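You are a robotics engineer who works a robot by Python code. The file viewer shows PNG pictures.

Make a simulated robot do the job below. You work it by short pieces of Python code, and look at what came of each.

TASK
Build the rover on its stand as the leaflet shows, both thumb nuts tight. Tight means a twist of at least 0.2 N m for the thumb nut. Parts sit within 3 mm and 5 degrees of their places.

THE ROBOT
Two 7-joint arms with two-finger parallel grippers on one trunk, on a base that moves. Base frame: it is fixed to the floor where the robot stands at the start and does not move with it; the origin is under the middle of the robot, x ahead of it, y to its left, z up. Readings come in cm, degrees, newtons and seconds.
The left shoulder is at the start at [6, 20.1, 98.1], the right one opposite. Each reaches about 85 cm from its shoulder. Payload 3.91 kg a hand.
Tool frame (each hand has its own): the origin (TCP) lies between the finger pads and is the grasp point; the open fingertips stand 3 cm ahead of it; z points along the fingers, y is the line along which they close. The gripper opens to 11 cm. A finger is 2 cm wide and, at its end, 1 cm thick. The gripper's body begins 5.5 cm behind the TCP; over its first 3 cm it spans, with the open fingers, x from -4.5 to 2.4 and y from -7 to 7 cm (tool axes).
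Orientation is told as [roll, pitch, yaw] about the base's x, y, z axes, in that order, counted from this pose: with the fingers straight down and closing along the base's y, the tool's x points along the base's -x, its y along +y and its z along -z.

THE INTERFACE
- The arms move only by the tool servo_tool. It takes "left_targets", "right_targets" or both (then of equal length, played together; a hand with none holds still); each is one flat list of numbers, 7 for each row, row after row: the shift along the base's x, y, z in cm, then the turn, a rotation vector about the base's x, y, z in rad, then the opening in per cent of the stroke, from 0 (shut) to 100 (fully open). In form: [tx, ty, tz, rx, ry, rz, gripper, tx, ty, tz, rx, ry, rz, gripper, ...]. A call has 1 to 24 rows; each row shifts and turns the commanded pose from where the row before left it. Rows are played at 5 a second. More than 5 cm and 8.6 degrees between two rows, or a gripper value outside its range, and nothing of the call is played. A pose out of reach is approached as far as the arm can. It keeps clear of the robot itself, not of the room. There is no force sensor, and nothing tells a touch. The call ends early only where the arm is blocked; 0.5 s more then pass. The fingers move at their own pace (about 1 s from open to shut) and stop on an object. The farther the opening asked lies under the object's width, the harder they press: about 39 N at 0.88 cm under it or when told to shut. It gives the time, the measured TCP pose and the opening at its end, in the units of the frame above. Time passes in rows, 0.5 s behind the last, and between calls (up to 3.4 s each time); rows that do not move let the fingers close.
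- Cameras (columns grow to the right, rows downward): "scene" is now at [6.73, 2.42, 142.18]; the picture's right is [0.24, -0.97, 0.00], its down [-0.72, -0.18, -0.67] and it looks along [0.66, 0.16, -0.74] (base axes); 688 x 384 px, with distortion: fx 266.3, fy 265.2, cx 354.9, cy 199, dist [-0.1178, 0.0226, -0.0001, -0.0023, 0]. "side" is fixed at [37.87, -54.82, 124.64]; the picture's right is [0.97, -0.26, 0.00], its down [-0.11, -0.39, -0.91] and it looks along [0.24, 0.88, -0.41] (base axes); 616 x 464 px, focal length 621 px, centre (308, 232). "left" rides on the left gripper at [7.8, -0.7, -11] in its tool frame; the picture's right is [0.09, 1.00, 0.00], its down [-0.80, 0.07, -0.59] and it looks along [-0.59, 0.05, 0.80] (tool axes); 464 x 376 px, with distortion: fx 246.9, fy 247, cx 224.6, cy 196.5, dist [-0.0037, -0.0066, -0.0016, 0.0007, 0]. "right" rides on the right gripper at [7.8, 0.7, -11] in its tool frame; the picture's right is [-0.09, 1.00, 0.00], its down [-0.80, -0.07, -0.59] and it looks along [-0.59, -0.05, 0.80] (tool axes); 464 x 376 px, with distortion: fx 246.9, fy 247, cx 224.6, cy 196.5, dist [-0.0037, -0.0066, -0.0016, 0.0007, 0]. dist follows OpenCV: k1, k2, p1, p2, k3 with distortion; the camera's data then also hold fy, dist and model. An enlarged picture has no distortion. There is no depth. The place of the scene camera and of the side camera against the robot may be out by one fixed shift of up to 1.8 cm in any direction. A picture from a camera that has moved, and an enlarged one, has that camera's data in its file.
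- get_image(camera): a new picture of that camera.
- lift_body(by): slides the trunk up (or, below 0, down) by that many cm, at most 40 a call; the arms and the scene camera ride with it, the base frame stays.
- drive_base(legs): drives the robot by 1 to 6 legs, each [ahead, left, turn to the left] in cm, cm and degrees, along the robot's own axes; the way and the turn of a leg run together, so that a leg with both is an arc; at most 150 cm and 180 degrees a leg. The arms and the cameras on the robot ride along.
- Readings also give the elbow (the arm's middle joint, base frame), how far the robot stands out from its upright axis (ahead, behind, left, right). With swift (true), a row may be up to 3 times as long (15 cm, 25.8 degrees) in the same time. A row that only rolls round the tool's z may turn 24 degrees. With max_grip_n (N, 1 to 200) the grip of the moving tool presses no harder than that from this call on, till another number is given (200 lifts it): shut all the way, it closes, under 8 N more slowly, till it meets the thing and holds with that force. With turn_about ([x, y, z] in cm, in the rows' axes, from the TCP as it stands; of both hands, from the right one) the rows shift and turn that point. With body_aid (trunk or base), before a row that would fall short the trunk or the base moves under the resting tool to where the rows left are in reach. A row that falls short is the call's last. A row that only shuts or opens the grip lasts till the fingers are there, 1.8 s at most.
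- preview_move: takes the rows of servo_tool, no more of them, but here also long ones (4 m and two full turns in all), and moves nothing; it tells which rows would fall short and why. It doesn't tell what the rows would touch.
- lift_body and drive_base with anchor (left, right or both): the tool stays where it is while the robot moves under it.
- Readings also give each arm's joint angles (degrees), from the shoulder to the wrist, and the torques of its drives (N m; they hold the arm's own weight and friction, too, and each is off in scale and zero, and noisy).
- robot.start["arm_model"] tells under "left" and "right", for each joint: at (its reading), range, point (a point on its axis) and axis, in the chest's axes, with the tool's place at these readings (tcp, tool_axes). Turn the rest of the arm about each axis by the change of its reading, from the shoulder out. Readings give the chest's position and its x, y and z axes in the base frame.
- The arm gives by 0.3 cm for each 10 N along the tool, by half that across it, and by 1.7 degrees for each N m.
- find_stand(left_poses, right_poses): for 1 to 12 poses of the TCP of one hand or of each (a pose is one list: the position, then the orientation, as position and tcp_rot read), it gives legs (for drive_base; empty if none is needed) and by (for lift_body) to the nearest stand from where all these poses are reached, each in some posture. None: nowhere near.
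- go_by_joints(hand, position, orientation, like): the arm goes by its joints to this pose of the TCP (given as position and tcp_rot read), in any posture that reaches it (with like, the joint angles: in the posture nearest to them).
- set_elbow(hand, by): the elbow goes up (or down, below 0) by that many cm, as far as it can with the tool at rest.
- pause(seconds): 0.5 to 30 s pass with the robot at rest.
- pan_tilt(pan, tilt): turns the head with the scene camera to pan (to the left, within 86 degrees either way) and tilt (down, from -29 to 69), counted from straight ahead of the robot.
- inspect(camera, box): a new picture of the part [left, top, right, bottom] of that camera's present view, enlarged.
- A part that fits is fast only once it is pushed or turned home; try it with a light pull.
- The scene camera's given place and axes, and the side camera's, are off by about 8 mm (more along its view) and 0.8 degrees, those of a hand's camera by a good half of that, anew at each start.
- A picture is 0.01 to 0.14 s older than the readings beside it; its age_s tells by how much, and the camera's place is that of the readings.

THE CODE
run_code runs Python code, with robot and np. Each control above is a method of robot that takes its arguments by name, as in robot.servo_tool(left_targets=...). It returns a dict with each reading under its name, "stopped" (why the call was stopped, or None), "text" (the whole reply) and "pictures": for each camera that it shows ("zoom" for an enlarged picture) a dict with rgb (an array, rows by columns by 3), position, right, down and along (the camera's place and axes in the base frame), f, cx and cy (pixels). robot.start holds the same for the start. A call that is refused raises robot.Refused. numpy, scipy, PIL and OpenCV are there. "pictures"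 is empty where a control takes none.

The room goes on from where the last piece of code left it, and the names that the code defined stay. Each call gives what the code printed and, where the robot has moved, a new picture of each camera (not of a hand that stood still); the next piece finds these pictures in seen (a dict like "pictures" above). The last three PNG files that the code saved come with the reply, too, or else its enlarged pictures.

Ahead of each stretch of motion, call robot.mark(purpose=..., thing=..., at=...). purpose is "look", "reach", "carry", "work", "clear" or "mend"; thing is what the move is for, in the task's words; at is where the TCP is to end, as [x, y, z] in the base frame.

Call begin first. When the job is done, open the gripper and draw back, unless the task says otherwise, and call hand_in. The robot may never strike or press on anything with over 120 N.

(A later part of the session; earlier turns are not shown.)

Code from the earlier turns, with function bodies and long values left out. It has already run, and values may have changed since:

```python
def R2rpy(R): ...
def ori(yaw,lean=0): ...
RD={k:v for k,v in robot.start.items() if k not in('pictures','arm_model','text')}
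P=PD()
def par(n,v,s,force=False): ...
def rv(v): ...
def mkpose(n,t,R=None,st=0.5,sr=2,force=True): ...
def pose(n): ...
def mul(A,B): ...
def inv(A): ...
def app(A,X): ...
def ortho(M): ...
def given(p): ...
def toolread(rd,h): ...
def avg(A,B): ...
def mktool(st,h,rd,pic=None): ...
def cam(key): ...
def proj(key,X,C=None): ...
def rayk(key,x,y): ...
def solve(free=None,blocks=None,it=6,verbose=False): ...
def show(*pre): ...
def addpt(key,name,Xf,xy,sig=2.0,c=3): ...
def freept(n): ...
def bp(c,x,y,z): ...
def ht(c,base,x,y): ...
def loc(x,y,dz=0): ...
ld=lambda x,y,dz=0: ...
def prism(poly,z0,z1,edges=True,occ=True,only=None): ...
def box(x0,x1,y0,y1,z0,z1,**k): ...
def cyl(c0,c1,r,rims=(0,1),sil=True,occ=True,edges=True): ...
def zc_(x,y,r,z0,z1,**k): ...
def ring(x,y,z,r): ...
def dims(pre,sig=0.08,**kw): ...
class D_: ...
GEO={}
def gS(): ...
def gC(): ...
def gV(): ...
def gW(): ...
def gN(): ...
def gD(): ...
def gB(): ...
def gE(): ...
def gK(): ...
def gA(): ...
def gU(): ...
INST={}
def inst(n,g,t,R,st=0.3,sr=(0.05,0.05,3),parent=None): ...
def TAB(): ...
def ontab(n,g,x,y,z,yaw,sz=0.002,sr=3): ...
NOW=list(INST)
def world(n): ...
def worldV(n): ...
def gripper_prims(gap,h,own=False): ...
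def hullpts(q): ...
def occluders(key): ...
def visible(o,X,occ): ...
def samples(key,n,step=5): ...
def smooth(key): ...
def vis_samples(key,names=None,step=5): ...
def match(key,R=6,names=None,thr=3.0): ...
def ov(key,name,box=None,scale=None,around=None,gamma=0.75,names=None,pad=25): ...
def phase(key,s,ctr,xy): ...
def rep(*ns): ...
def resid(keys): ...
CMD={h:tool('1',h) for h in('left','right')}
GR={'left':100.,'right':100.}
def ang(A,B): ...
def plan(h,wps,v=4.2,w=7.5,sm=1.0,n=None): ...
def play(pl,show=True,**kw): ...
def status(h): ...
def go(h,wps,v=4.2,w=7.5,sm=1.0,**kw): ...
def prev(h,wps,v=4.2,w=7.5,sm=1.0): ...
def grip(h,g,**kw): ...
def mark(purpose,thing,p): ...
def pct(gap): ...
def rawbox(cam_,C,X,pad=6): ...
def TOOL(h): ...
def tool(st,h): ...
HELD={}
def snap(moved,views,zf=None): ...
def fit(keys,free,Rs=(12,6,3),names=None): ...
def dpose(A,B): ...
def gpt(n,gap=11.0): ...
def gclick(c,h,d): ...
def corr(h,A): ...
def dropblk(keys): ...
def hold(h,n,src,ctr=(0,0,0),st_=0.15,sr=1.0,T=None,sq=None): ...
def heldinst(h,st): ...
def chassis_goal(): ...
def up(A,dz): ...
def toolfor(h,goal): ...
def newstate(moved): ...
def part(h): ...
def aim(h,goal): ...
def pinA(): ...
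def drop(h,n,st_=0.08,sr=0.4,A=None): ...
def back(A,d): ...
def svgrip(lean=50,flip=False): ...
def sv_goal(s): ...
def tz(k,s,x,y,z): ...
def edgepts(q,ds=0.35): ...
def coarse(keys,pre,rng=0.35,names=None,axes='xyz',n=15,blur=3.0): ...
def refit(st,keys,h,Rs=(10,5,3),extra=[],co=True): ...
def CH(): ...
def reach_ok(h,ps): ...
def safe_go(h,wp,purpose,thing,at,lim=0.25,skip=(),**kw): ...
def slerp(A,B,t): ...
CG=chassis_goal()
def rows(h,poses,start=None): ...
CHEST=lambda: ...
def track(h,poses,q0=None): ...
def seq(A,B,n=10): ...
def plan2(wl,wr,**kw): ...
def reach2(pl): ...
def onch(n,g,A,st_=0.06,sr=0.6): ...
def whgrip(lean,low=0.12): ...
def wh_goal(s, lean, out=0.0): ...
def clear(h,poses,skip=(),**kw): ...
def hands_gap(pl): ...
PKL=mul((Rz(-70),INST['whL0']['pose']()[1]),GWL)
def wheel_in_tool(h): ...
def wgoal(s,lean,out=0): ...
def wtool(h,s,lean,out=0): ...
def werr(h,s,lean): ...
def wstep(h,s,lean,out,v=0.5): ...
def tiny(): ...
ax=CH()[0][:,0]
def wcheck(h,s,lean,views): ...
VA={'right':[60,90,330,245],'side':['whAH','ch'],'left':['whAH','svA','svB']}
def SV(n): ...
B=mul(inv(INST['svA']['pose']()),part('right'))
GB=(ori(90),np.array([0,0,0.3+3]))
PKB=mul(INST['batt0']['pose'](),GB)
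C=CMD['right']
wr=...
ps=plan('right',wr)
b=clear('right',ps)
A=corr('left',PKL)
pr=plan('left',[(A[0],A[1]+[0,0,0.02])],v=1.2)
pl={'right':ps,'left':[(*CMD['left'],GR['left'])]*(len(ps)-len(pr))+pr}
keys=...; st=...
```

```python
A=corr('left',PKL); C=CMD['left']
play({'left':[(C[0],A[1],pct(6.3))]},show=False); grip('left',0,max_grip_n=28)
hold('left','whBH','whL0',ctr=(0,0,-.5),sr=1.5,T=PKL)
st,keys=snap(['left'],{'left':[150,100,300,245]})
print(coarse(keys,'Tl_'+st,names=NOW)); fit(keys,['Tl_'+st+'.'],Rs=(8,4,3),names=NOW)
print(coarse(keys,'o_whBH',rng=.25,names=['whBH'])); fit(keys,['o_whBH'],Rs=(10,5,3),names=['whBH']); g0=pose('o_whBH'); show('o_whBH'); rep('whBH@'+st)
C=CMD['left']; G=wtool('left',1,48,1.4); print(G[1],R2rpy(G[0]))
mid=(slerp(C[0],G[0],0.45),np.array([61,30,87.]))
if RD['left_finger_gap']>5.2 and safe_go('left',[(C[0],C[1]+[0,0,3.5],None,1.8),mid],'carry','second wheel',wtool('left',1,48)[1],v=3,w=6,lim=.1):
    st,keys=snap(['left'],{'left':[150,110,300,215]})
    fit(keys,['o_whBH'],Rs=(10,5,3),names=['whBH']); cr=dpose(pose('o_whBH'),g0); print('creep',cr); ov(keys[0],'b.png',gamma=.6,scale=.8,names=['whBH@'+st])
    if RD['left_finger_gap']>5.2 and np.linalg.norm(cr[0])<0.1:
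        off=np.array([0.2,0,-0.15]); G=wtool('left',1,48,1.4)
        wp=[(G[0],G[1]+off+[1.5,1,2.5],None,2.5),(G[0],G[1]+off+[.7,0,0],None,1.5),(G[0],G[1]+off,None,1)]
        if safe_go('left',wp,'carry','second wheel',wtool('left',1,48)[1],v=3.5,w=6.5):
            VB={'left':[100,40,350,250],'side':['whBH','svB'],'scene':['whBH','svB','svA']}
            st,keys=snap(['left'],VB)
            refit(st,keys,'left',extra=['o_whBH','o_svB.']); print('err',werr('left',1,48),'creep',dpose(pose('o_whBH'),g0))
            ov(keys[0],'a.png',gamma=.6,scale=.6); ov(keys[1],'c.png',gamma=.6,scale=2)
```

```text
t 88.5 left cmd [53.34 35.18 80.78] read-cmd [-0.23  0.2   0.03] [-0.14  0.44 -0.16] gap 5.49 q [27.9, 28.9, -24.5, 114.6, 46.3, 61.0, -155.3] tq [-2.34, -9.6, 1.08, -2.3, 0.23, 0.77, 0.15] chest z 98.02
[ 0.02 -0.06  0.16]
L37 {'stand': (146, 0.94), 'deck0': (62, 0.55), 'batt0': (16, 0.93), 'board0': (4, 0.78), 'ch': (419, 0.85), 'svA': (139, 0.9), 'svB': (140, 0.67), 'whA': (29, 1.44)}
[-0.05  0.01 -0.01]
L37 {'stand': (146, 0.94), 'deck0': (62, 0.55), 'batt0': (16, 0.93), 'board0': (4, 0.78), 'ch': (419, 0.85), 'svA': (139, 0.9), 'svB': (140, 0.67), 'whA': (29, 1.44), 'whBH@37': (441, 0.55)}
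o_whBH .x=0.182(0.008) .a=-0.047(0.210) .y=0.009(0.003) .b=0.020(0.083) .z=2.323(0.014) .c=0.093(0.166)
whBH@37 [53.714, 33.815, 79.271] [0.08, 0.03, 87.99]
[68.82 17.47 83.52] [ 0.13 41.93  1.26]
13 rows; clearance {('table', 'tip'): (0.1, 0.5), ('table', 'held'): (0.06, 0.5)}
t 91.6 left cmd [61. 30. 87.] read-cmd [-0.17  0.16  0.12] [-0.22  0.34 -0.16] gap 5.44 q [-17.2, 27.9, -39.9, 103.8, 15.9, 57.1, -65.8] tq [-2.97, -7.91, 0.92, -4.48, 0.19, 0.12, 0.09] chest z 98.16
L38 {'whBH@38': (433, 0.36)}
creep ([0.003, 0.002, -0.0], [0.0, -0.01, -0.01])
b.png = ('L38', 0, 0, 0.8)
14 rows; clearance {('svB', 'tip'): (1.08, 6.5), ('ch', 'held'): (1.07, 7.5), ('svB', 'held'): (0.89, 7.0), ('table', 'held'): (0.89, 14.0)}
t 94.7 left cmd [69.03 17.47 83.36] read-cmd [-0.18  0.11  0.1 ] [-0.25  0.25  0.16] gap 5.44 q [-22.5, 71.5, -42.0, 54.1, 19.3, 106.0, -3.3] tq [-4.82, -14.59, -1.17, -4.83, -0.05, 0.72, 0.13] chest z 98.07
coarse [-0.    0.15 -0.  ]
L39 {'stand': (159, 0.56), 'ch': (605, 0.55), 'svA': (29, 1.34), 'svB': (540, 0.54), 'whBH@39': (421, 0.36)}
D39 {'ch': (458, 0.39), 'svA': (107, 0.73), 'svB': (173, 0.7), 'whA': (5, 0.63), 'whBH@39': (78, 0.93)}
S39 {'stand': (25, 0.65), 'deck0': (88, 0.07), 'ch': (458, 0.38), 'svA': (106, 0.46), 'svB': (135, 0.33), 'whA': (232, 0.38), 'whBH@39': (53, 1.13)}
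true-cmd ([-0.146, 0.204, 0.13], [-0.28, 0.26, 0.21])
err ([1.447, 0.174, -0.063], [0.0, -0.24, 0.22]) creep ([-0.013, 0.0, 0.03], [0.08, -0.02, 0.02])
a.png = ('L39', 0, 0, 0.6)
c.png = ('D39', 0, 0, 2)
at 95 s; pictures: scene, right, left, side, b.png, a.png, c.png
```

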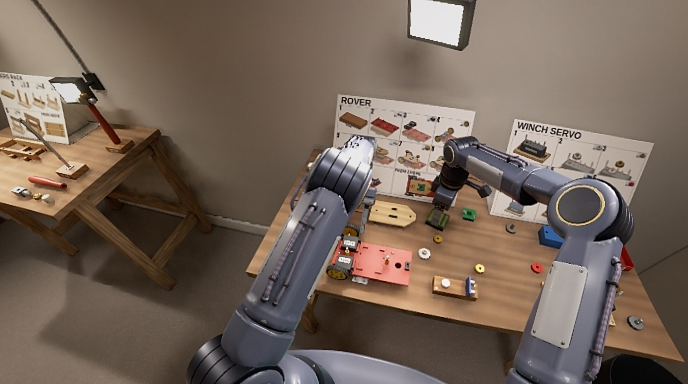

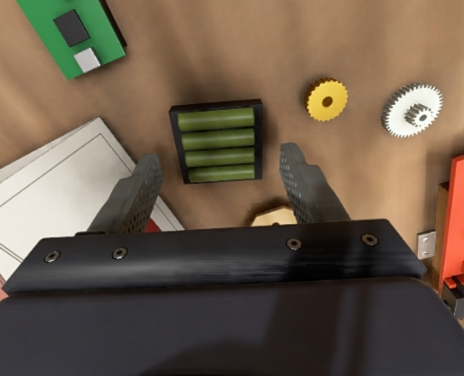

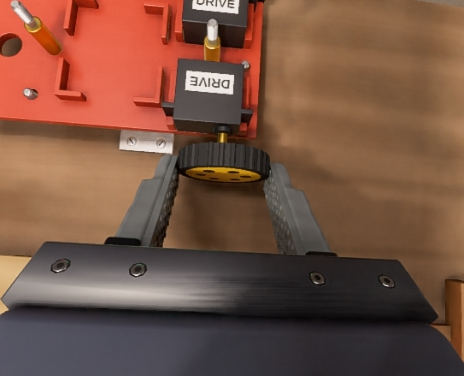

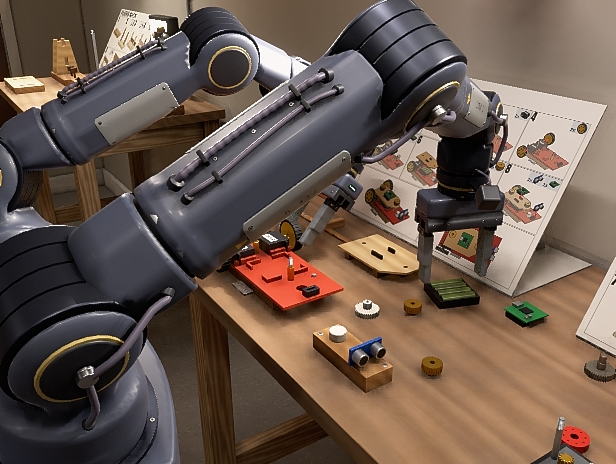

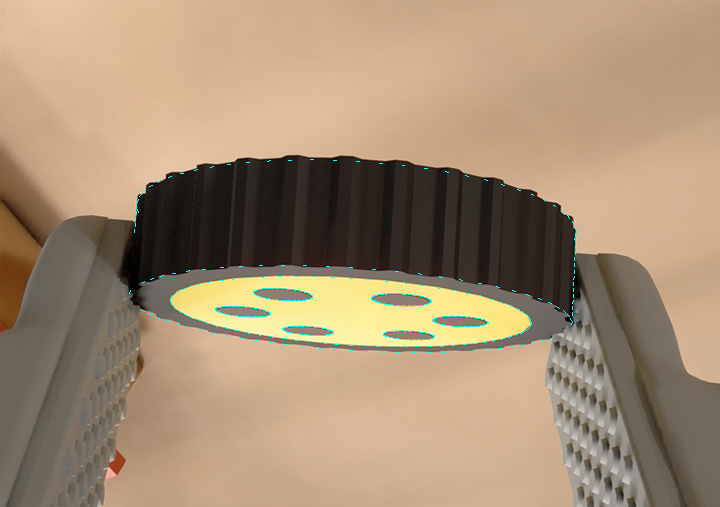

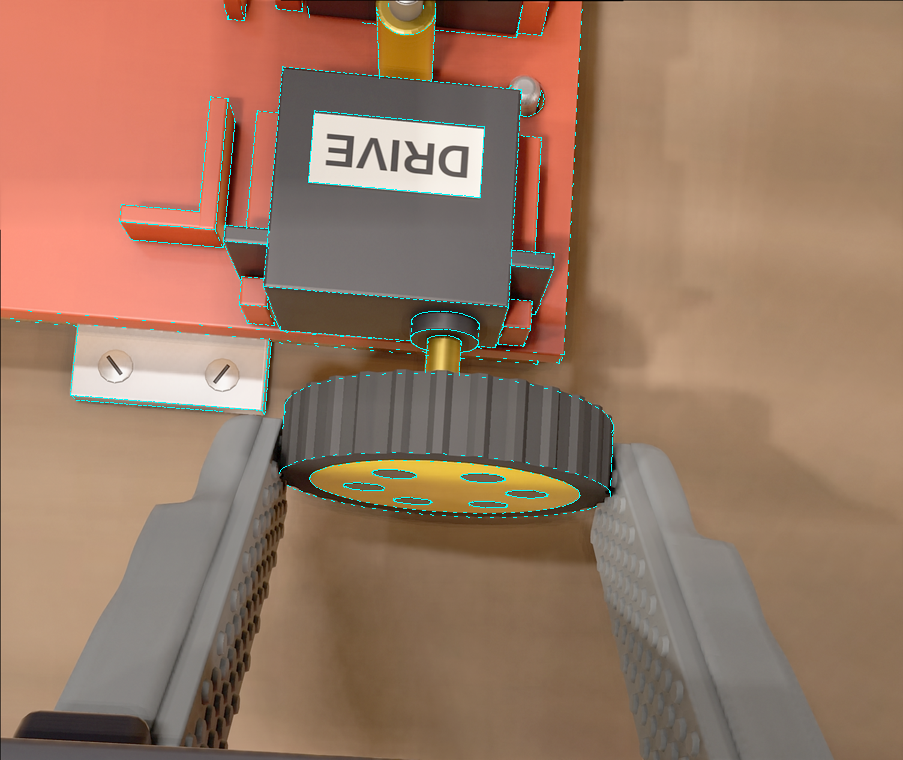

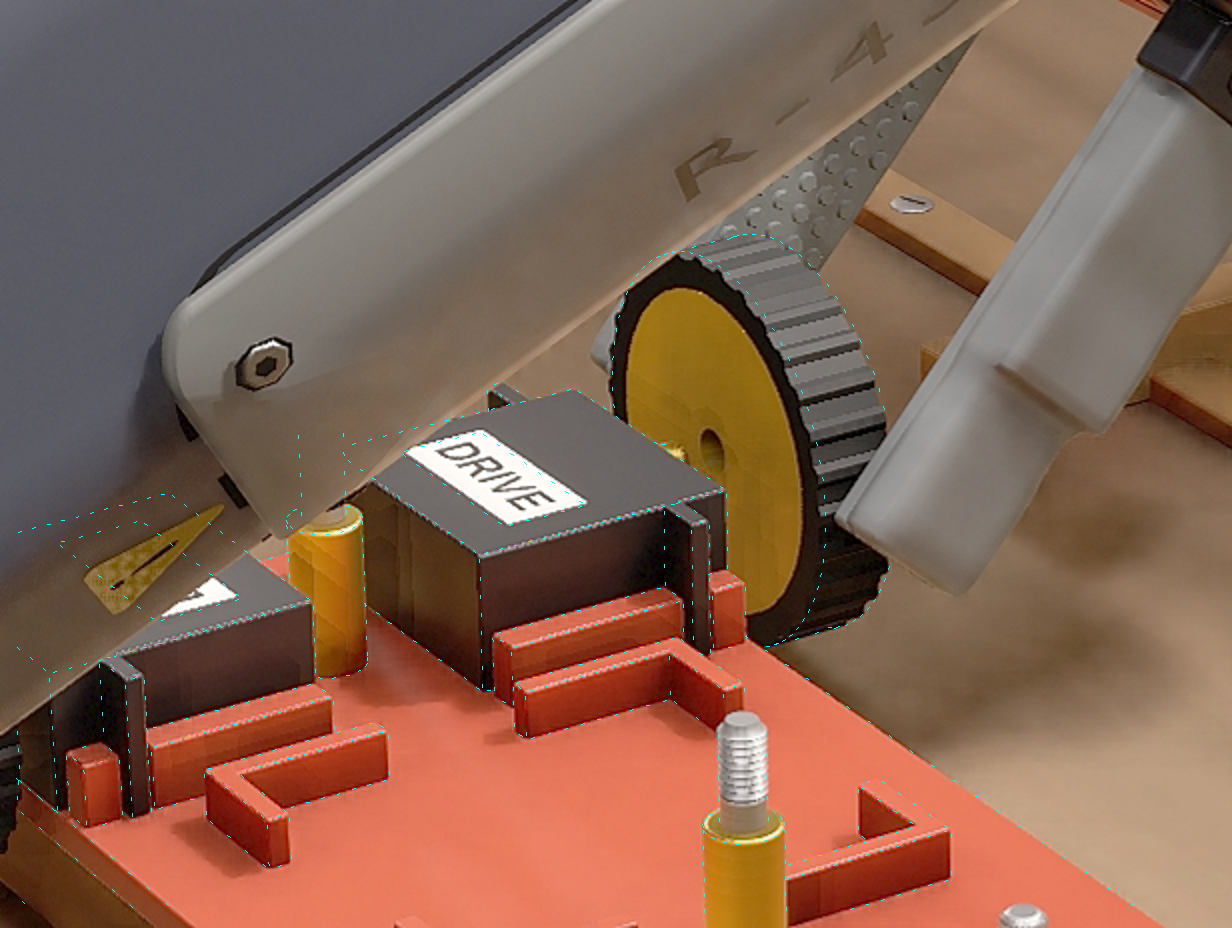

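```python
par('dW.br',0.34,0.05)
def gW2():
    d=D_('dW'); return gW()+[ring(0,0,-d.t,d.yr),ring(0,0,-d.t,d.br)]
GEO['wheel2']=gW2; dropblk(keys); HELD['left']=('whBH','wheel2'); heldinst('left',st)
refit(st,keys,'left',extra=['o_whBH','o_svB.','dW.br'],co=False,Rs=(5,3)); print('err',werr('left',1,48),P['dW.br'])
wstep('left',1,48,1.0)
st,keys=snap(['left'],VB); refit(st,keys,'left'); e=werr('left',1,48); print('err',e)
ov(keys[1],'c.png',gamma=.6,around=['whBH@'+st],scale=3)
```

```text
L39 {'stand': (159, 0.56), 'ch': (605, 0.55), 'svA': (28, 1.26), 'svB': (536, 0.54), 'whBH@39': (421, 0.36)}
D39 {'ch': (458, 0.39), 'svA': (107, 0.73), 'svB': (175, 0.7), 'whA': (5, 0.63), 'whBH@39': (145, 1.25)}
S39 {'stand': (25, 0.66), 'deck0': (88, 0.07), 'ch': (458, 0.38), 'svA': (105, 0.46), 'svB': (135, 0.34), 'whA': (232, 0.39), 'whBH@39': (97, 0.69)}
true-cmd ([-0.148, 0.206, 0.13], [-0.29, 0.25, 0.22])
err ([1.444, 0.177, -0.075], [0.0, -0.26, 0.2]) 0.2943790774237895
t 95.5 left cmd [68.58 17.29 83.44] read-cmd [-0.21 -0.02  0.17] [-0.25  0.25  0.16] gap 5.44 q [-23.9, 71.4, -43.7, 55.7, 20.6, 105.7, -4.1] tq [-4.34, -13.9, -0.97, -5.04, -0.05, 0.82, 0.16] chest z 98.05
coarse [-0.1   0.1  -0.03]
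L40 {'stand': (106, 0.81), 'ch': (706, 0.55), 'svA': (46, 1.66), 'svB': (477, 0.6), 'whBH@40': (421, 0.35)}
D40 {'ch': (460, 0.34), 'svA': (105, 0.65), 'svB': (173, 0.71), 'whA': (8, 1.07), 'whBH@40': (128, 1.16)}
S40 {'stand': (27, 0.63), 'deck0': (81, 0.08), 'ch': (445, 0.42), 'svA': (103, 0.46), 'svB': (132, 0.37), 'whA': (220, 0.43), 'whBH@40': (72, 0.64)}
true-cmd ([-0.199, 0.055, 0.217], [-0.28, 0.22, 0.15])
err ([0.947, -0.146, 0.085], [0.0, -0.29, 0.13])
c.png = ('D40', 275, 94, 3)
at 95 s; pictures: scene, left, side, c.png
```

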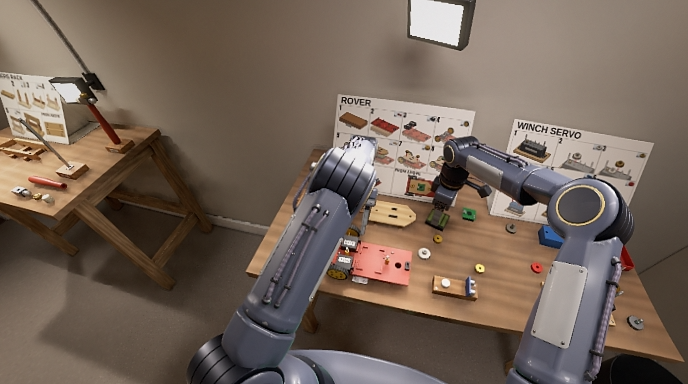

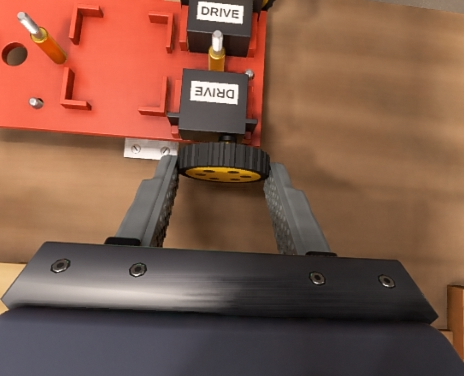

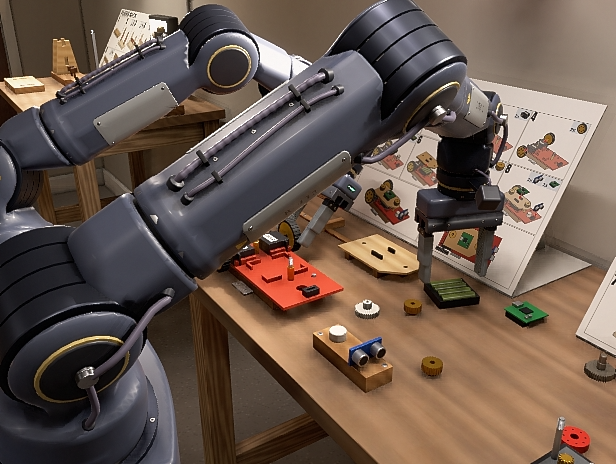

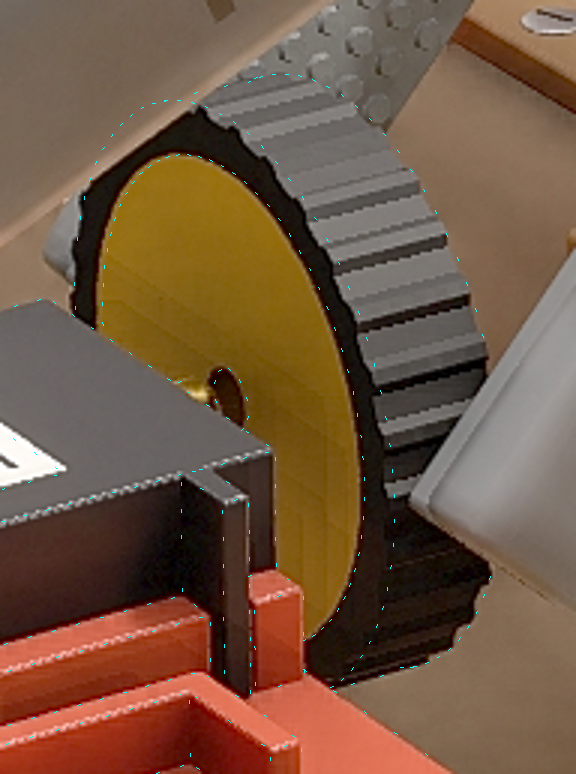

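```python
def wstep(h,s,lean,out,v=0.5,k=1.0):
    e=np.array(werr(h,s,lean)[0]); Rc=CH()[0]; C=CMD[h]; lat=k*Rc@np.array([0,-e[1],-e[2]]); ax=Rc@np.array([s*out-e[0],0,0]); n=max(1,int(np.ceil(np.linalg.norm(ax)/v)))
    play({h:[(C[0],C[1]+lat+ax*(i+1)/n,0) for i in range(n)]})
wstep('left',1,48,0.85,k=.9)
st,keys=snap(['left'],VB); refit(st,keys,'left'); e=werr('left',1,48); print('err',e); tiny()
if np.hypot(*e[0][1:])<0.065:
    mark('work','second wheel',wtool('left',1,48)[1]); wstep('left',1,48,0.3,v=.25,k=.7)
    st,keys=wcheck('left',1,48,VB); ov(keys[0],'a.png',gamma=.6,scale=.6)
```

```text
t 95.9 left cmd [68.49 17.42 83.36] read-cmd [0.03 0.06 0.17] [-0.25  0.25  0.16] gap 5.44 q [-23.8, 71.3, -43.7, 55.9, 20.5, 105.5, -4.2] tq [-4.58, -14.61, -1.2, -4.55, -0.07, 0.71, 0.08] chest z 98.05
coarse [-0.1   0.03  0.02]
L41 {'stand': (109, 0.74), 'ch': (703, 0.58), 'svA': (42, 1.53), 'svB': (483, 0.62), 'whBH@41': (422, 0.35)}
D41 {'stand': (3, 0.91), 'ch': (459, 0.37), 'svA': (108, 0.7), 'svB': (174, 0.82), 'whA': (9, 0.84), 'whBH@41': (123, 1.52)}
S41 {'stand': (27, 0.63), 'deck0': (83, 0.09), 'ch': (447, 0.41), 'svA': (105, 0.47), 'svB': (133, 0.34), 'whA': (225, 0.42), 'whBH@41': (69, 0.63)}
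true-cmd ([-0.123, 0.035, 0.21], [-0.31, 0.26, 0.19])
err ([0.924, -0.039, 0.004], [0.0, -0.25, 0.17])
t 96.9 left cmd [67.86 17.43 83.36] read-cmd [-0.03  0.07  0.14] [-0.25  0.25  0.16] gap 5.44 q [-24.5, 70.4, -43.7, 58.3, 20.3, 104.2, -4.6] tq [-3.95, -14.19, -2.12, -3.81, -0.5, 0.64, 0.08] chest z 98.04
coarse [ 0.02  0.05 -0.03]
L42 {'stand': (79, 0.37), 'ch': (728, 0.54), 'svA': (83, 1.21), 'svB': (377, 0.7), 'whBH@42': (421, 0.35)}
D42 {'stand': (3, 0.64), 'ch': (469, 0.38), 'svA': (104, 0.57), 'svB': (167, 0.7), 'whA': (13, 0.83), 'whBH@42': (98, 0.92)}
S42 {'stand': (34, 0.55), 'deck0': (81, 0.07), 'ch': (449, 0.41), 'svA': (106, 0.42), 'svB': (131, 0.43), 'whA': (236, 0.46), 'whBH@42': (56, 0.69)}
true-cmd ([-0.09, 0.095, 0.189], [-0.3, 0.28, 0.3])
err ([0.372, 0.04, -0.034], [0.0, -0.8, 0.28]) creep ([-0.03, -0.0, 0.059], [0.03, -0.08, 0.04])
svB ([-0.048, 0.049, 0.065], [-0.02, 1.0, -0.04]) ch ([-0.051, 0.03, 0.064], [0.02, 0.05, 0.11])
a.png = ('L42', 0, 0, 0.6)
at 97 s; pictures: scene, left, side, t.png, a.png
```

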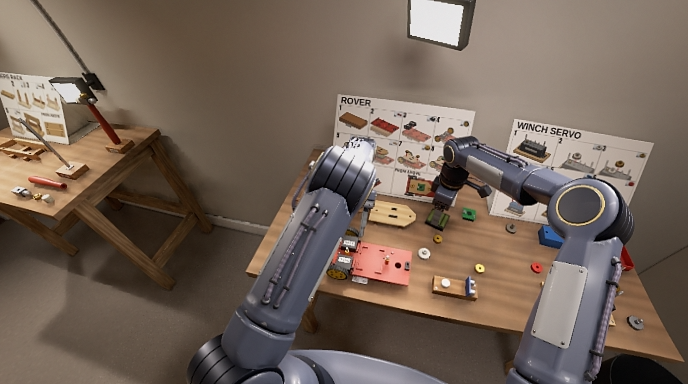

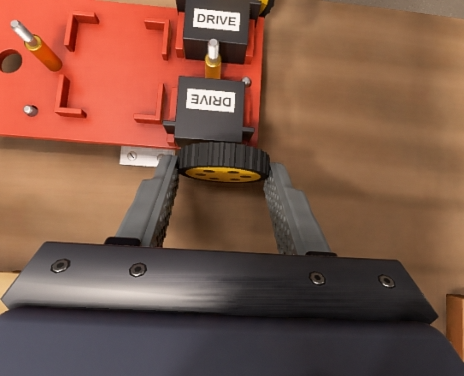

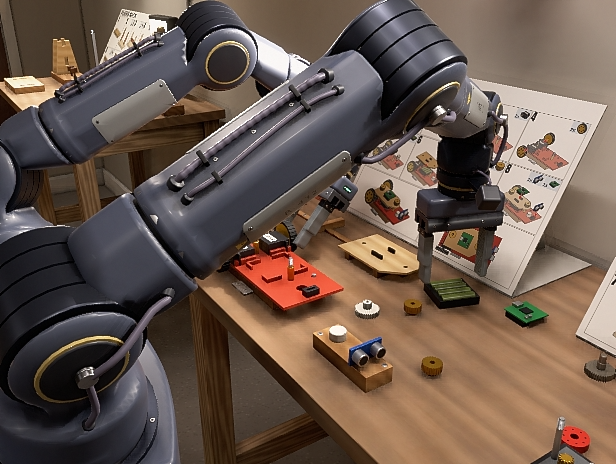

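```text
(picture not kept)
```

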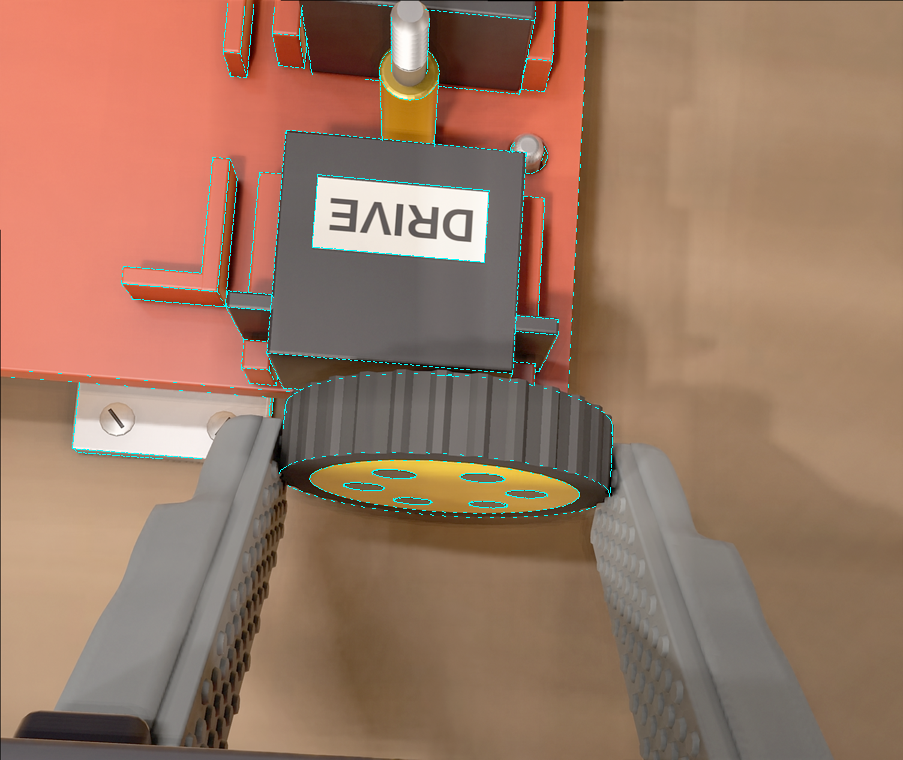

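```python
C=CMD['left']; go('left',[(C[0],C[1]-ax*0.74+[0,-0.02,0])],v=.25,sm=.5)
st,keys=wcheck('left',1,48,VB); e=werr('left',1,48); tiny()
if e[0][0]<0.14:
    C=CMD['left']; go('left',[(C[0],C[1]+ax*0.8)],v=.4,sm=.5)
    st,keys=snap(['left'],VB); print(coarse(keys,'Tl_'+st,names=['stand','whBH','deck0']),coarse(keys,'o_ch',rng=.15,names=['ch'],axes='xy'),coarse(keys,'o_svB',rng=.25,names=['svB'],axes='xy'))
    refit(st,keys,'left',extra=['o_ch.','o_svB.','o_svA.'],co=False,Rs=(5,3)); print('err',werr('left',1,48),dpose(pose('o_svB'),sv_goal(1)),'ch',dpose(CH(),CG))
ov(keys[0],'a.png',gamma=.6,scale=.6)
```

```text
t 98.0 left cmd [67.12 17.4  83.36] read-cmd [0.3  0.13 0.24] [-0.16 -0.65 -0.  ] gap 5.44 q [-25.5, 69.3, -43.8, 60.5, 20.0, 102.7, -4.8] tq [-4.3, -12.24, -0.8, -0.47, -0.53, 2.68, 0.13] chest z 98.16
coarse [-0.    0.05  0.02]
L43 {'stand': (59, 1.19), 'ch': (735, 0.49), 'svA': (101, 1.2), 'svB': (318, 0.55), 'whBH@43': (419, 0.38)}
D43 {'stand': (3, 0.96), 'ch': (465, 0.38), 'svA': (104, 0.56), 'svB': (161, 0.65), 'whA': (15, 0.65), 'whBH@43': (68, 0.99)}
S43 {'stand': (38, 0.65), 'deck0': (80, 0.06), 'ch': (451, 0.43), 'svA': (105, 0.47), 'svB': (133, 0.54), 'whA': (235, 0.46), 'whBH@43': (51, 0.48)}
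true-cmd ([0.302, 0.103, 0.28], [-0.24, -0.47, 0.13])
err ([0.053, 0.026, -0.023], [-0.0, -0.91, 0.33]) creep ([-0.038, 0.001, 0.071], [0.01, -0.1, 0.04])
svB ([-0.066, 0.056, 0.052], [-0.01, 0.4, -0.27]) ch ([-0.047, 0.044, 0.057], [0.02, -0.0, 0.1])
t 98.9 left cmd [67.92 17.41 83.36] read-cmd [-0.36 -0.01  0.12] [-0.25  0.45  0.26] gap 5.44 q [-24.4, 70.5, -43.4, 58.2, 20.1, 104.4, -4.4] tq [-3.45, -13.41, -1.77, -5.21, -0.45, 0.14, 0.07] chest z 98.11
[-0.    0.1   0.07] [0.01 0.  ] [0.12 0.  ]
L44 {'stand': (64, 1.57), 'ch': (757, 0.5), 'svA': (108, 0.62), 'svB': (342, 0.52), 'whBH@44': (418, 0.4)}
D44 {'stand': (3, 0.77), 'ch': (476, 0.41), 'svA': (109, 0.87), 'svB': (175, 0.69), 'whA': (15, 0.89), 'whBH@44': (85, 0.81)}
S44 {'stand': (39, 0.59), 'deck0': (80, 0.06), 'ch': (437, 0.4), 'svA': (116, 0.45), 'svB': (130, 0.54), 'whA': (236, 0.46), 'whBH@44': (50, 0.38)}
true-cmd ([-0.358, 0.094, 0.189], [-0.24, 0.5, 0.27])
err ([0.05, 0.015, -0.037], [0.0, -0.57, 0.31]) ([0.043, 0.047, 0.074], [0.02, 0.97, -0.12]) ch ([-0.038, 0.051, 0.052], [0.02, 0.06, 0.11])
a.png = ('L44', 0, 0, 0.6)
at 99 s; pictures: scene, side, t.png, a.png
```

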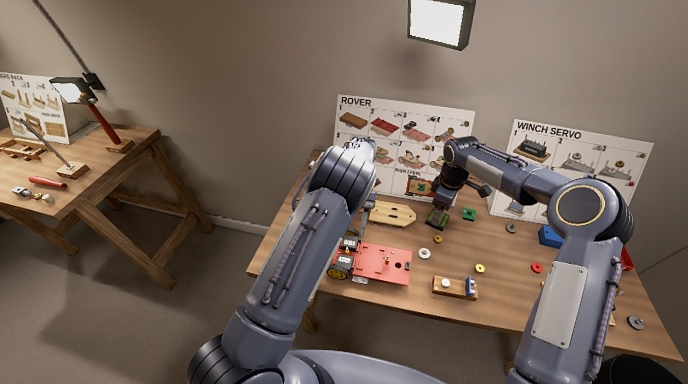

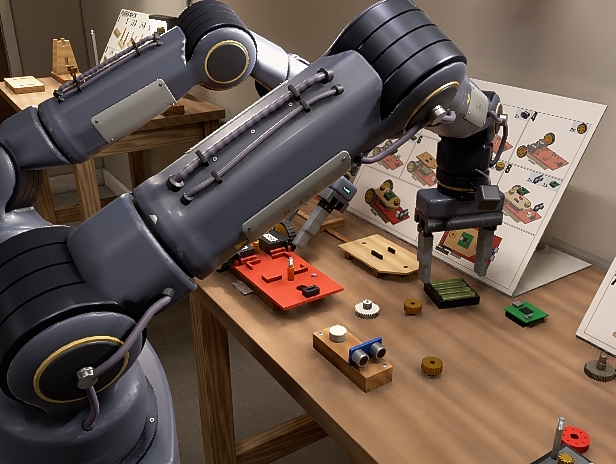

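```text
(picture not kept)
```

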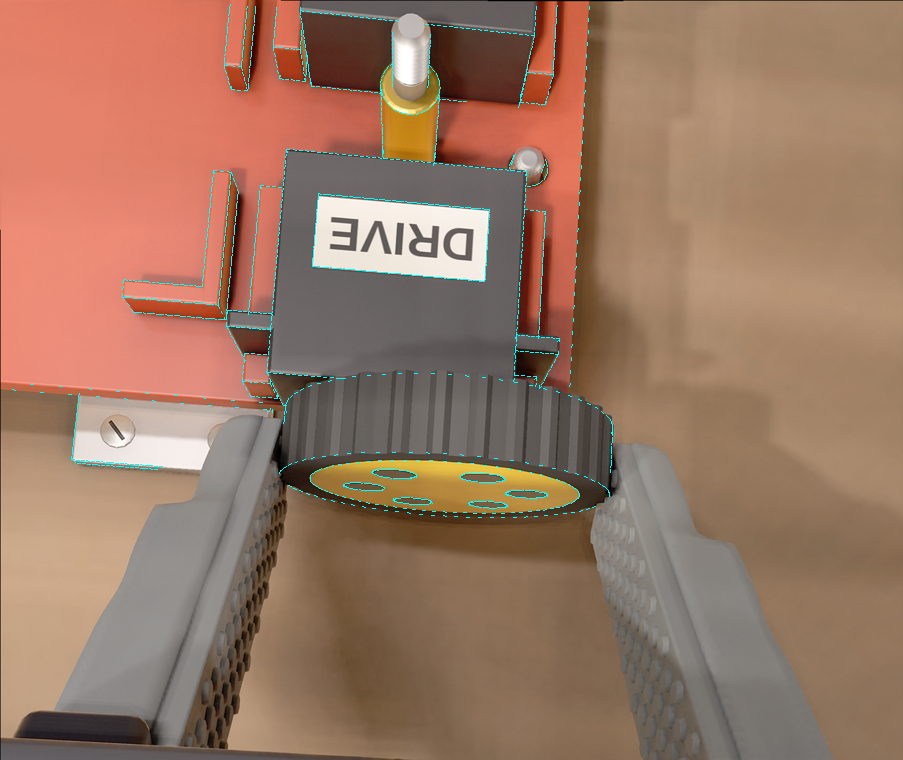

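```python
B=mul(inv(INST['svB']['pose']()),part('left')); del HELD['left']; inst('whB','wheel2',B[1],B[0],0.05,(0.5,0.5,3),SV('svB')); NOW.append('whB')
C=CMD['left']; mark('clear','second wheel',back(C,5)[1])
play({'left':[(C[0],C[1]-ax*0.27,0)]*1+[(C[0],C[1]-ax*0.27,pct(7))]*3},show=False,max_grip_n=200)
C=CMD['left']; WAIT=(ori(-75),np.array([70,29,92.]))
wl=[(C[0],back(C,3.5)[1]+[0,0,1.5],pct(7),2.5),(WAIT[0],WAIT[1],pct(7))]
ps=plan('left',wl); b=clear('left',ps)
PKB=mul(INST['batt0']['pose'](),GB); A=corr('right',PKB); pr=plan('right',[A],v=1.2); b2=clear('right',[(R,p+TOOL('right')[1]-CMD['right'][1],g) for R,p,g in pr])
pl={'left':ps,'right':[(*CMD['right'],GR['right'])]*(len(ps)-len(pr))+pr}; tiny()
if reach2(pl) and all(v[0]>.1 for v in [*b.values(),*b2.values()]):
    mark('reach','battery',PKB[1]); play(pl); grip('right',0)
    hold('right','btH','batt0',sq=(1,0,0),T=PKB)
    st,keys=snap(['left','right'],{'right':[60,30,420,240],'side':['btH'],'left':['svA','svB','whA','whB']})
    print(coarse(keys[2:],'Tl_'+st),coarse(keys[:1],'Tr_'+st,names=NOW)); fit(keys,['Tl_'+st+'.','Tr_'+st+'.'],names=NOW,Rs=(8,4,3)); print(coarse(keys[:2],'o_btH',names=['btH'],rng=.3))
    refit(st,keys,'right',extra=['o_ch.','o_svA.','o_svB.','o_btH'],co=False); print('grip',dpose(inv(pose('o_btH')),GB)); print('svA',dpose(pose('o_svA'),sv_goal(-1)),'svB',dpose(pose('o_svB'),sv_goal(1)),'ch',dpose(CH(),CG)); ov(keys[0],'a.png',scale=.5); ov(keys[2],'b.png',scale=1.2,gamma=.6)
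```

```text
16 rows; clearance {('ch', 'tip'): (0.74, 0.5), ('svB', 'tip'): (0.68, 0.5), ('whB', 'tip'): (0.63, 1.0), ('whB', 'finger'): (0.82, 0.5)}
5 rows; clearance {('batt0', 'tip'): (0.67, 2.5), ('n10', 'tip'): (1.11, 2.0), ('table', 'tip'): (0.23, 5.0), ('batt0', 'finger'): (0.75, 5.0), ('n10', 'finger'): (0.93, 4.0)}
t 103.8 left cmd [70. 29. 92.] read-cmd [-0.14 -0.05  0.07] [0.19 0.46 0.  ] gap 6.98 q [-23.0, 34.2, -34.6, 85.4, -1.7, 63.4, -80.9] tq [-3.71, -9.24, 0.31, -5.71, -0.05, 0.01, 0.18] chest z 98.08
t 103.8 right cmd [79.33 -6.74 81.23] read-cmd [ 0.14 -0.18 -0.03] [ 0.15 -0.16 -0.03] gap 7.61 q [-1.0, 60.9, 19.6, 63.5, -40.3, 67.4, -39.6] tq [-6.48, -19.7, 3.38, -3.7, -0.08, -0.09, -0.04] chest z 98.08
t 105.0 right cmd [79.33 -6.74 81.23] read-cmd [ 0.14 -0.21 -0.  ] [ 0.18 -0.06 -0.03] gap 6.12 q [-1.0, 60.9, 19.7, 63.4, -40.2, 67.7, -39.7] tq [-6.7, -19.71, 3.51, -3.95, -0.07, -0.03, 0.0] chest z 98.08
[-0.05  0.02 -0.  ] [-0.1   0.08  0.09]
R45 {'n10': (126, 0.84), 'board0': (271, 0.49)}
D45 {'n10': (115, 0.58), 'deck0': (73, 0.24)}
L45 {'stand': (52, 0.33), 'ch': (416, 0.33), 'svA': (323, 0.86), 'svB': (34, 1.76), 'whA': (80, 0.38)}
[-0.07  0.02 -0.04]
R45 {'n10': (124, 0.98), 'board0': (269, 0.5), 'btH@45': (204, 0.48)}
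D45 {'n10': (115, 0.58), 'deck0': (73, 0.24), 'btH@45': (139, 0.21)}
L45 {'stand': (52, 0.09), 'ch': (413, 0.34), 'svA': (335, 0.6), 'svB': (40, 0.3), 'whA': (78, 0.81)}
true-cmd ([0.013, -0.171, 0.094], [0.18, -0.08, -0.13])
grip ([0.006, -0.086, -0.042], [0.23, -0.04, -0.32])
svA ([-0.008, 0.025, 0.038], [0.29, -0.49, -0.22]) svB ([-0.019, 0.057, 0.052], [-0.21, 0.82, -0.33]) ch ([-0.038, 0.068, 0.067], [0.13, -0.03, 0.04])
a.png = ('R45', 0, 0, 0.5)
b.png = ('L45', 0, 0, 1.2)
at 105 s; pictures: scene, right, left, side, t.png, a.png, b.png
```

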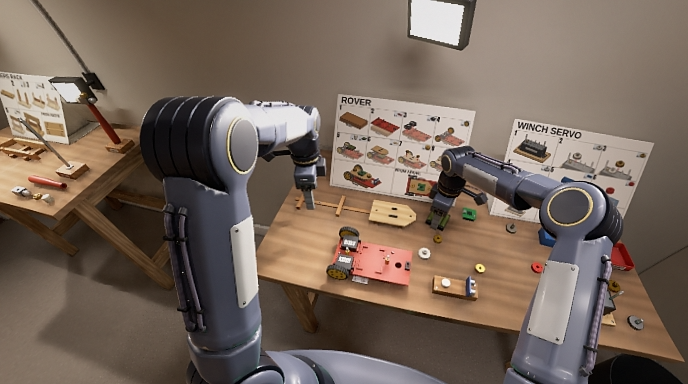

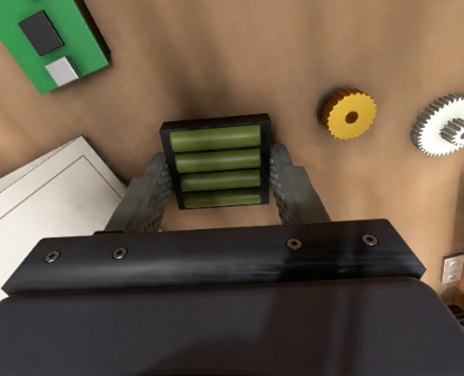

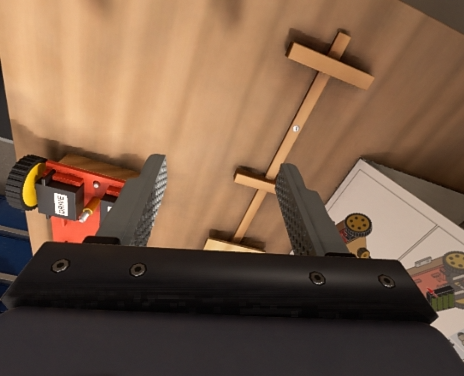

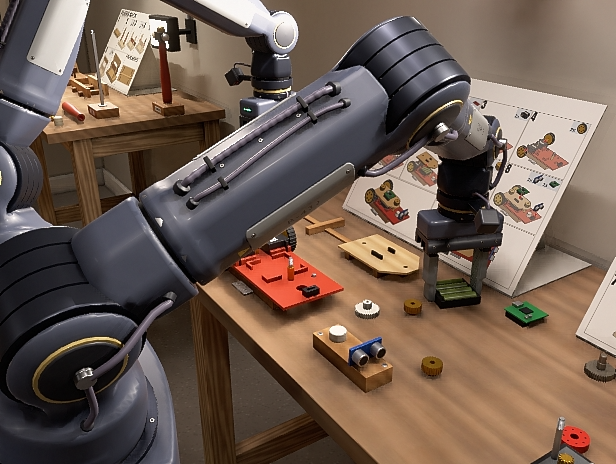

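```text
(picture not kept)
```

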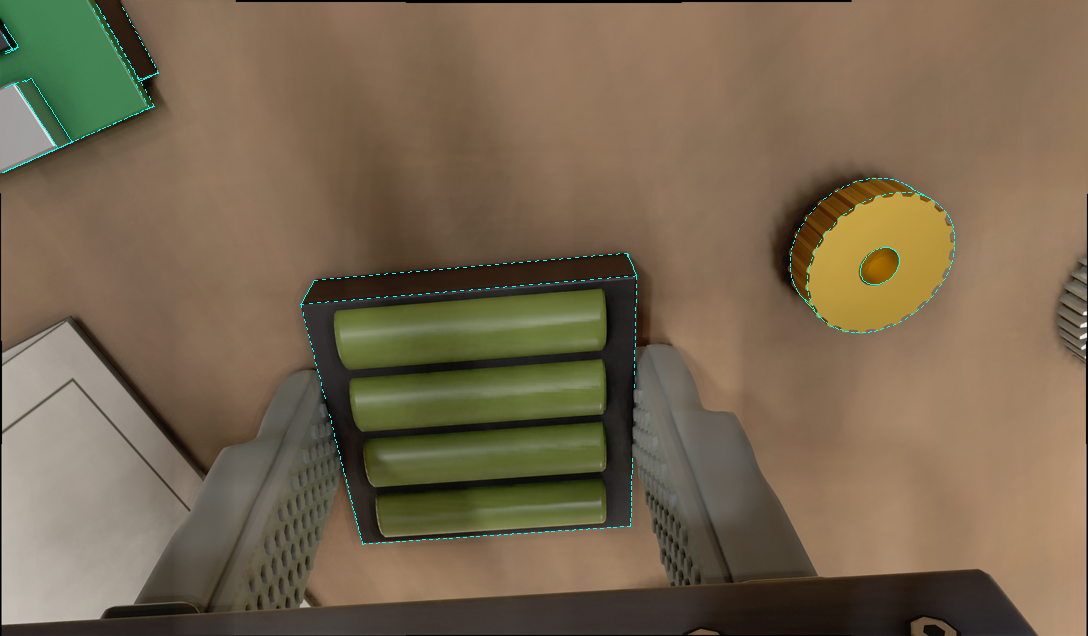

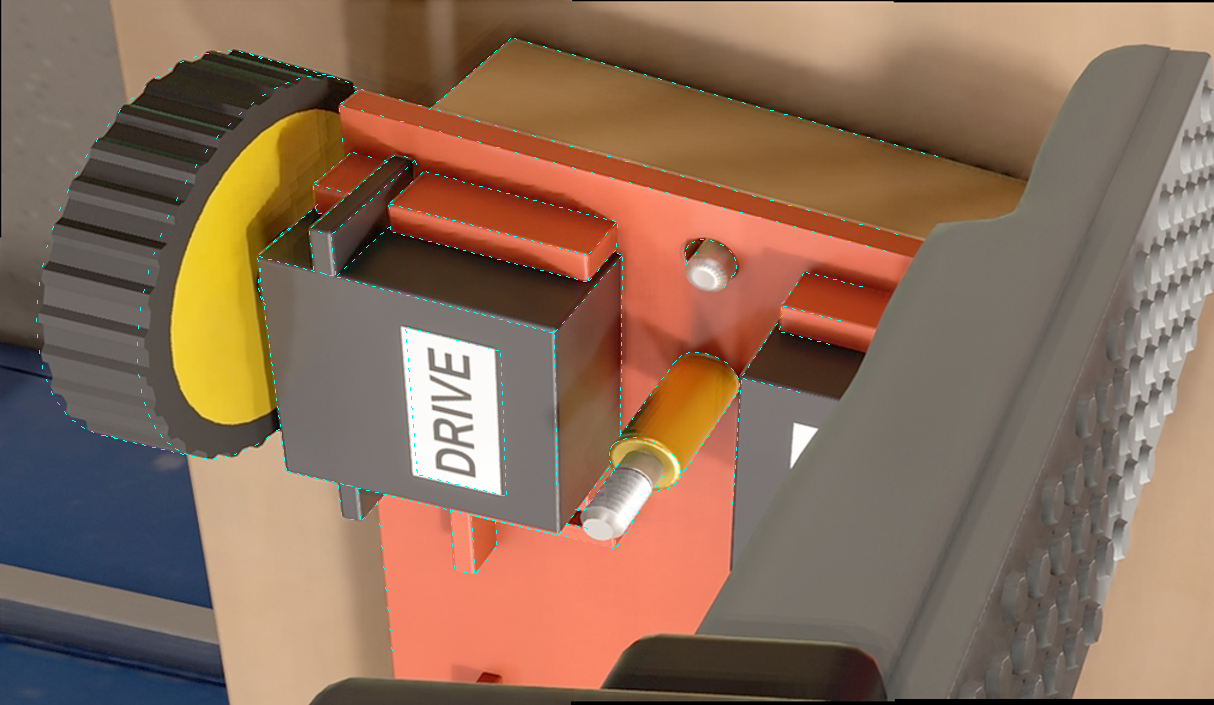

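```python
def bgoal(): return mul(CH(),(np.eye(3),np.array([0,(P['dC.b0']+P['dC.b1'])/2,0])))
goal=bgoal(); G=toolfor('right',goal); C=CMD['right']; off=np.array([0.08,0.1,-0.08])
wp=[(C[0],C[1]+[-1,0,7.5],None,3),(G[0],G[1]+off+[0.8,0,5.5]),(G[0],G[1]+off+[0,0,3.2],None,2),(G[0],G[1]+off+[0,0,1.1],None,1.1)]; tiny()
if safe_go('right',wp,'carry','battery',G[1],lim=.15):
    VV={'right':[60,10,400,240],'side':['btH','ch']}
    st,keys=snap(['right'],VV)
    refit(st,keys,'right',extra=['o_btH','o_ch.']); goal=bgoal()
    print('part-goal',dpose(part('right'),goal)); print('grip',dpose(inv(pose('o_btH')),GB)); ov(keys[0],'a.png',gamma=.6,scale=.55); ov(keys[1],'b.png',gamma=.6,scale=1.2)
```

```text
14 rows; clearance {('table', 'tip'): (0.47, 0.5), ('table', 'held'): (0.23, 0.5), ('ch', 'held'): (0.34, 14.0), ('svA', 'held'): (1.02, 14.0), ('svB', 'held'): (0.76, 11.5), ('ch', 'tip'): (0.57, 14.0)}
t 108.3 right cmd [59.55  9.94 85.22] read-cmd [ 0.02 -0.   -0.02] [ 0.29  0.12 -0.07] gap 6.12 q [-20.2, 50.8, 26.2, 94.5, -41.6, 59.5, -21.9] tq [-5.12, -16.02, 3.96, -3.59, -0.06, -0.08, 0.06] chest z 98.07
coarse [-0.  -0.   0.1]
R46 {'stand': (27, 0.28), 'deck0': (8, 0.62), 'ch': (751, 0.73), 'svA': (63, 0.44), 'svB': (141, 0.96), 'btH@46': (205, 0.44)}
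D46 {'stand': (115, 0.55), 'deck0': (33, 0.16), 'ch': (596, 0.41), 'svA': (121, 0.92), 'svB': (132, 0.72), 'whA': (178, 0.42), 'whB': (28, 0.64), 'btH@46': (127, 0.27)}
true-cmd ([0.015, -0.042, 0.021], [0.36, -0.07, 0.02])
part-goal ([0.101, 0.102, 1.071], [0.37, -0.14, -0.06])
grip ([0.01, -0.078, -0.069], [0.31, -0.03, -0.33])
a.png = ('R46', 0, 0, 0.55)
b.png = ('D46', 0, 0, 1.2)
at 108 s; pictures: scene, right, side, t.png, a.png, b.png
```

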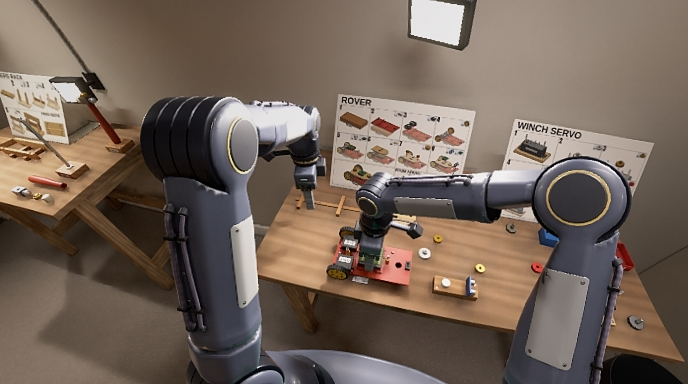

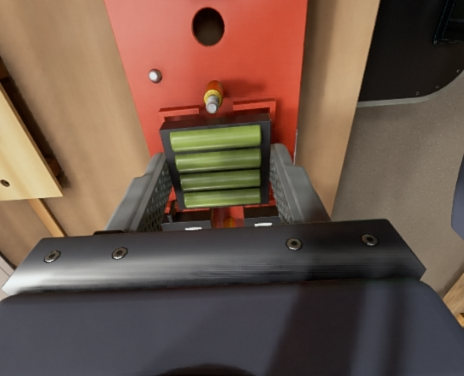

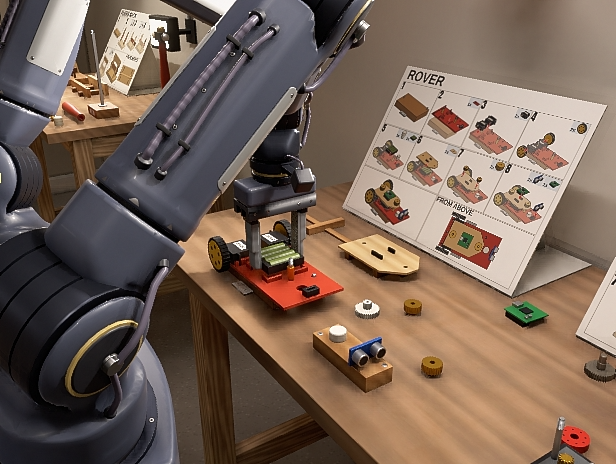

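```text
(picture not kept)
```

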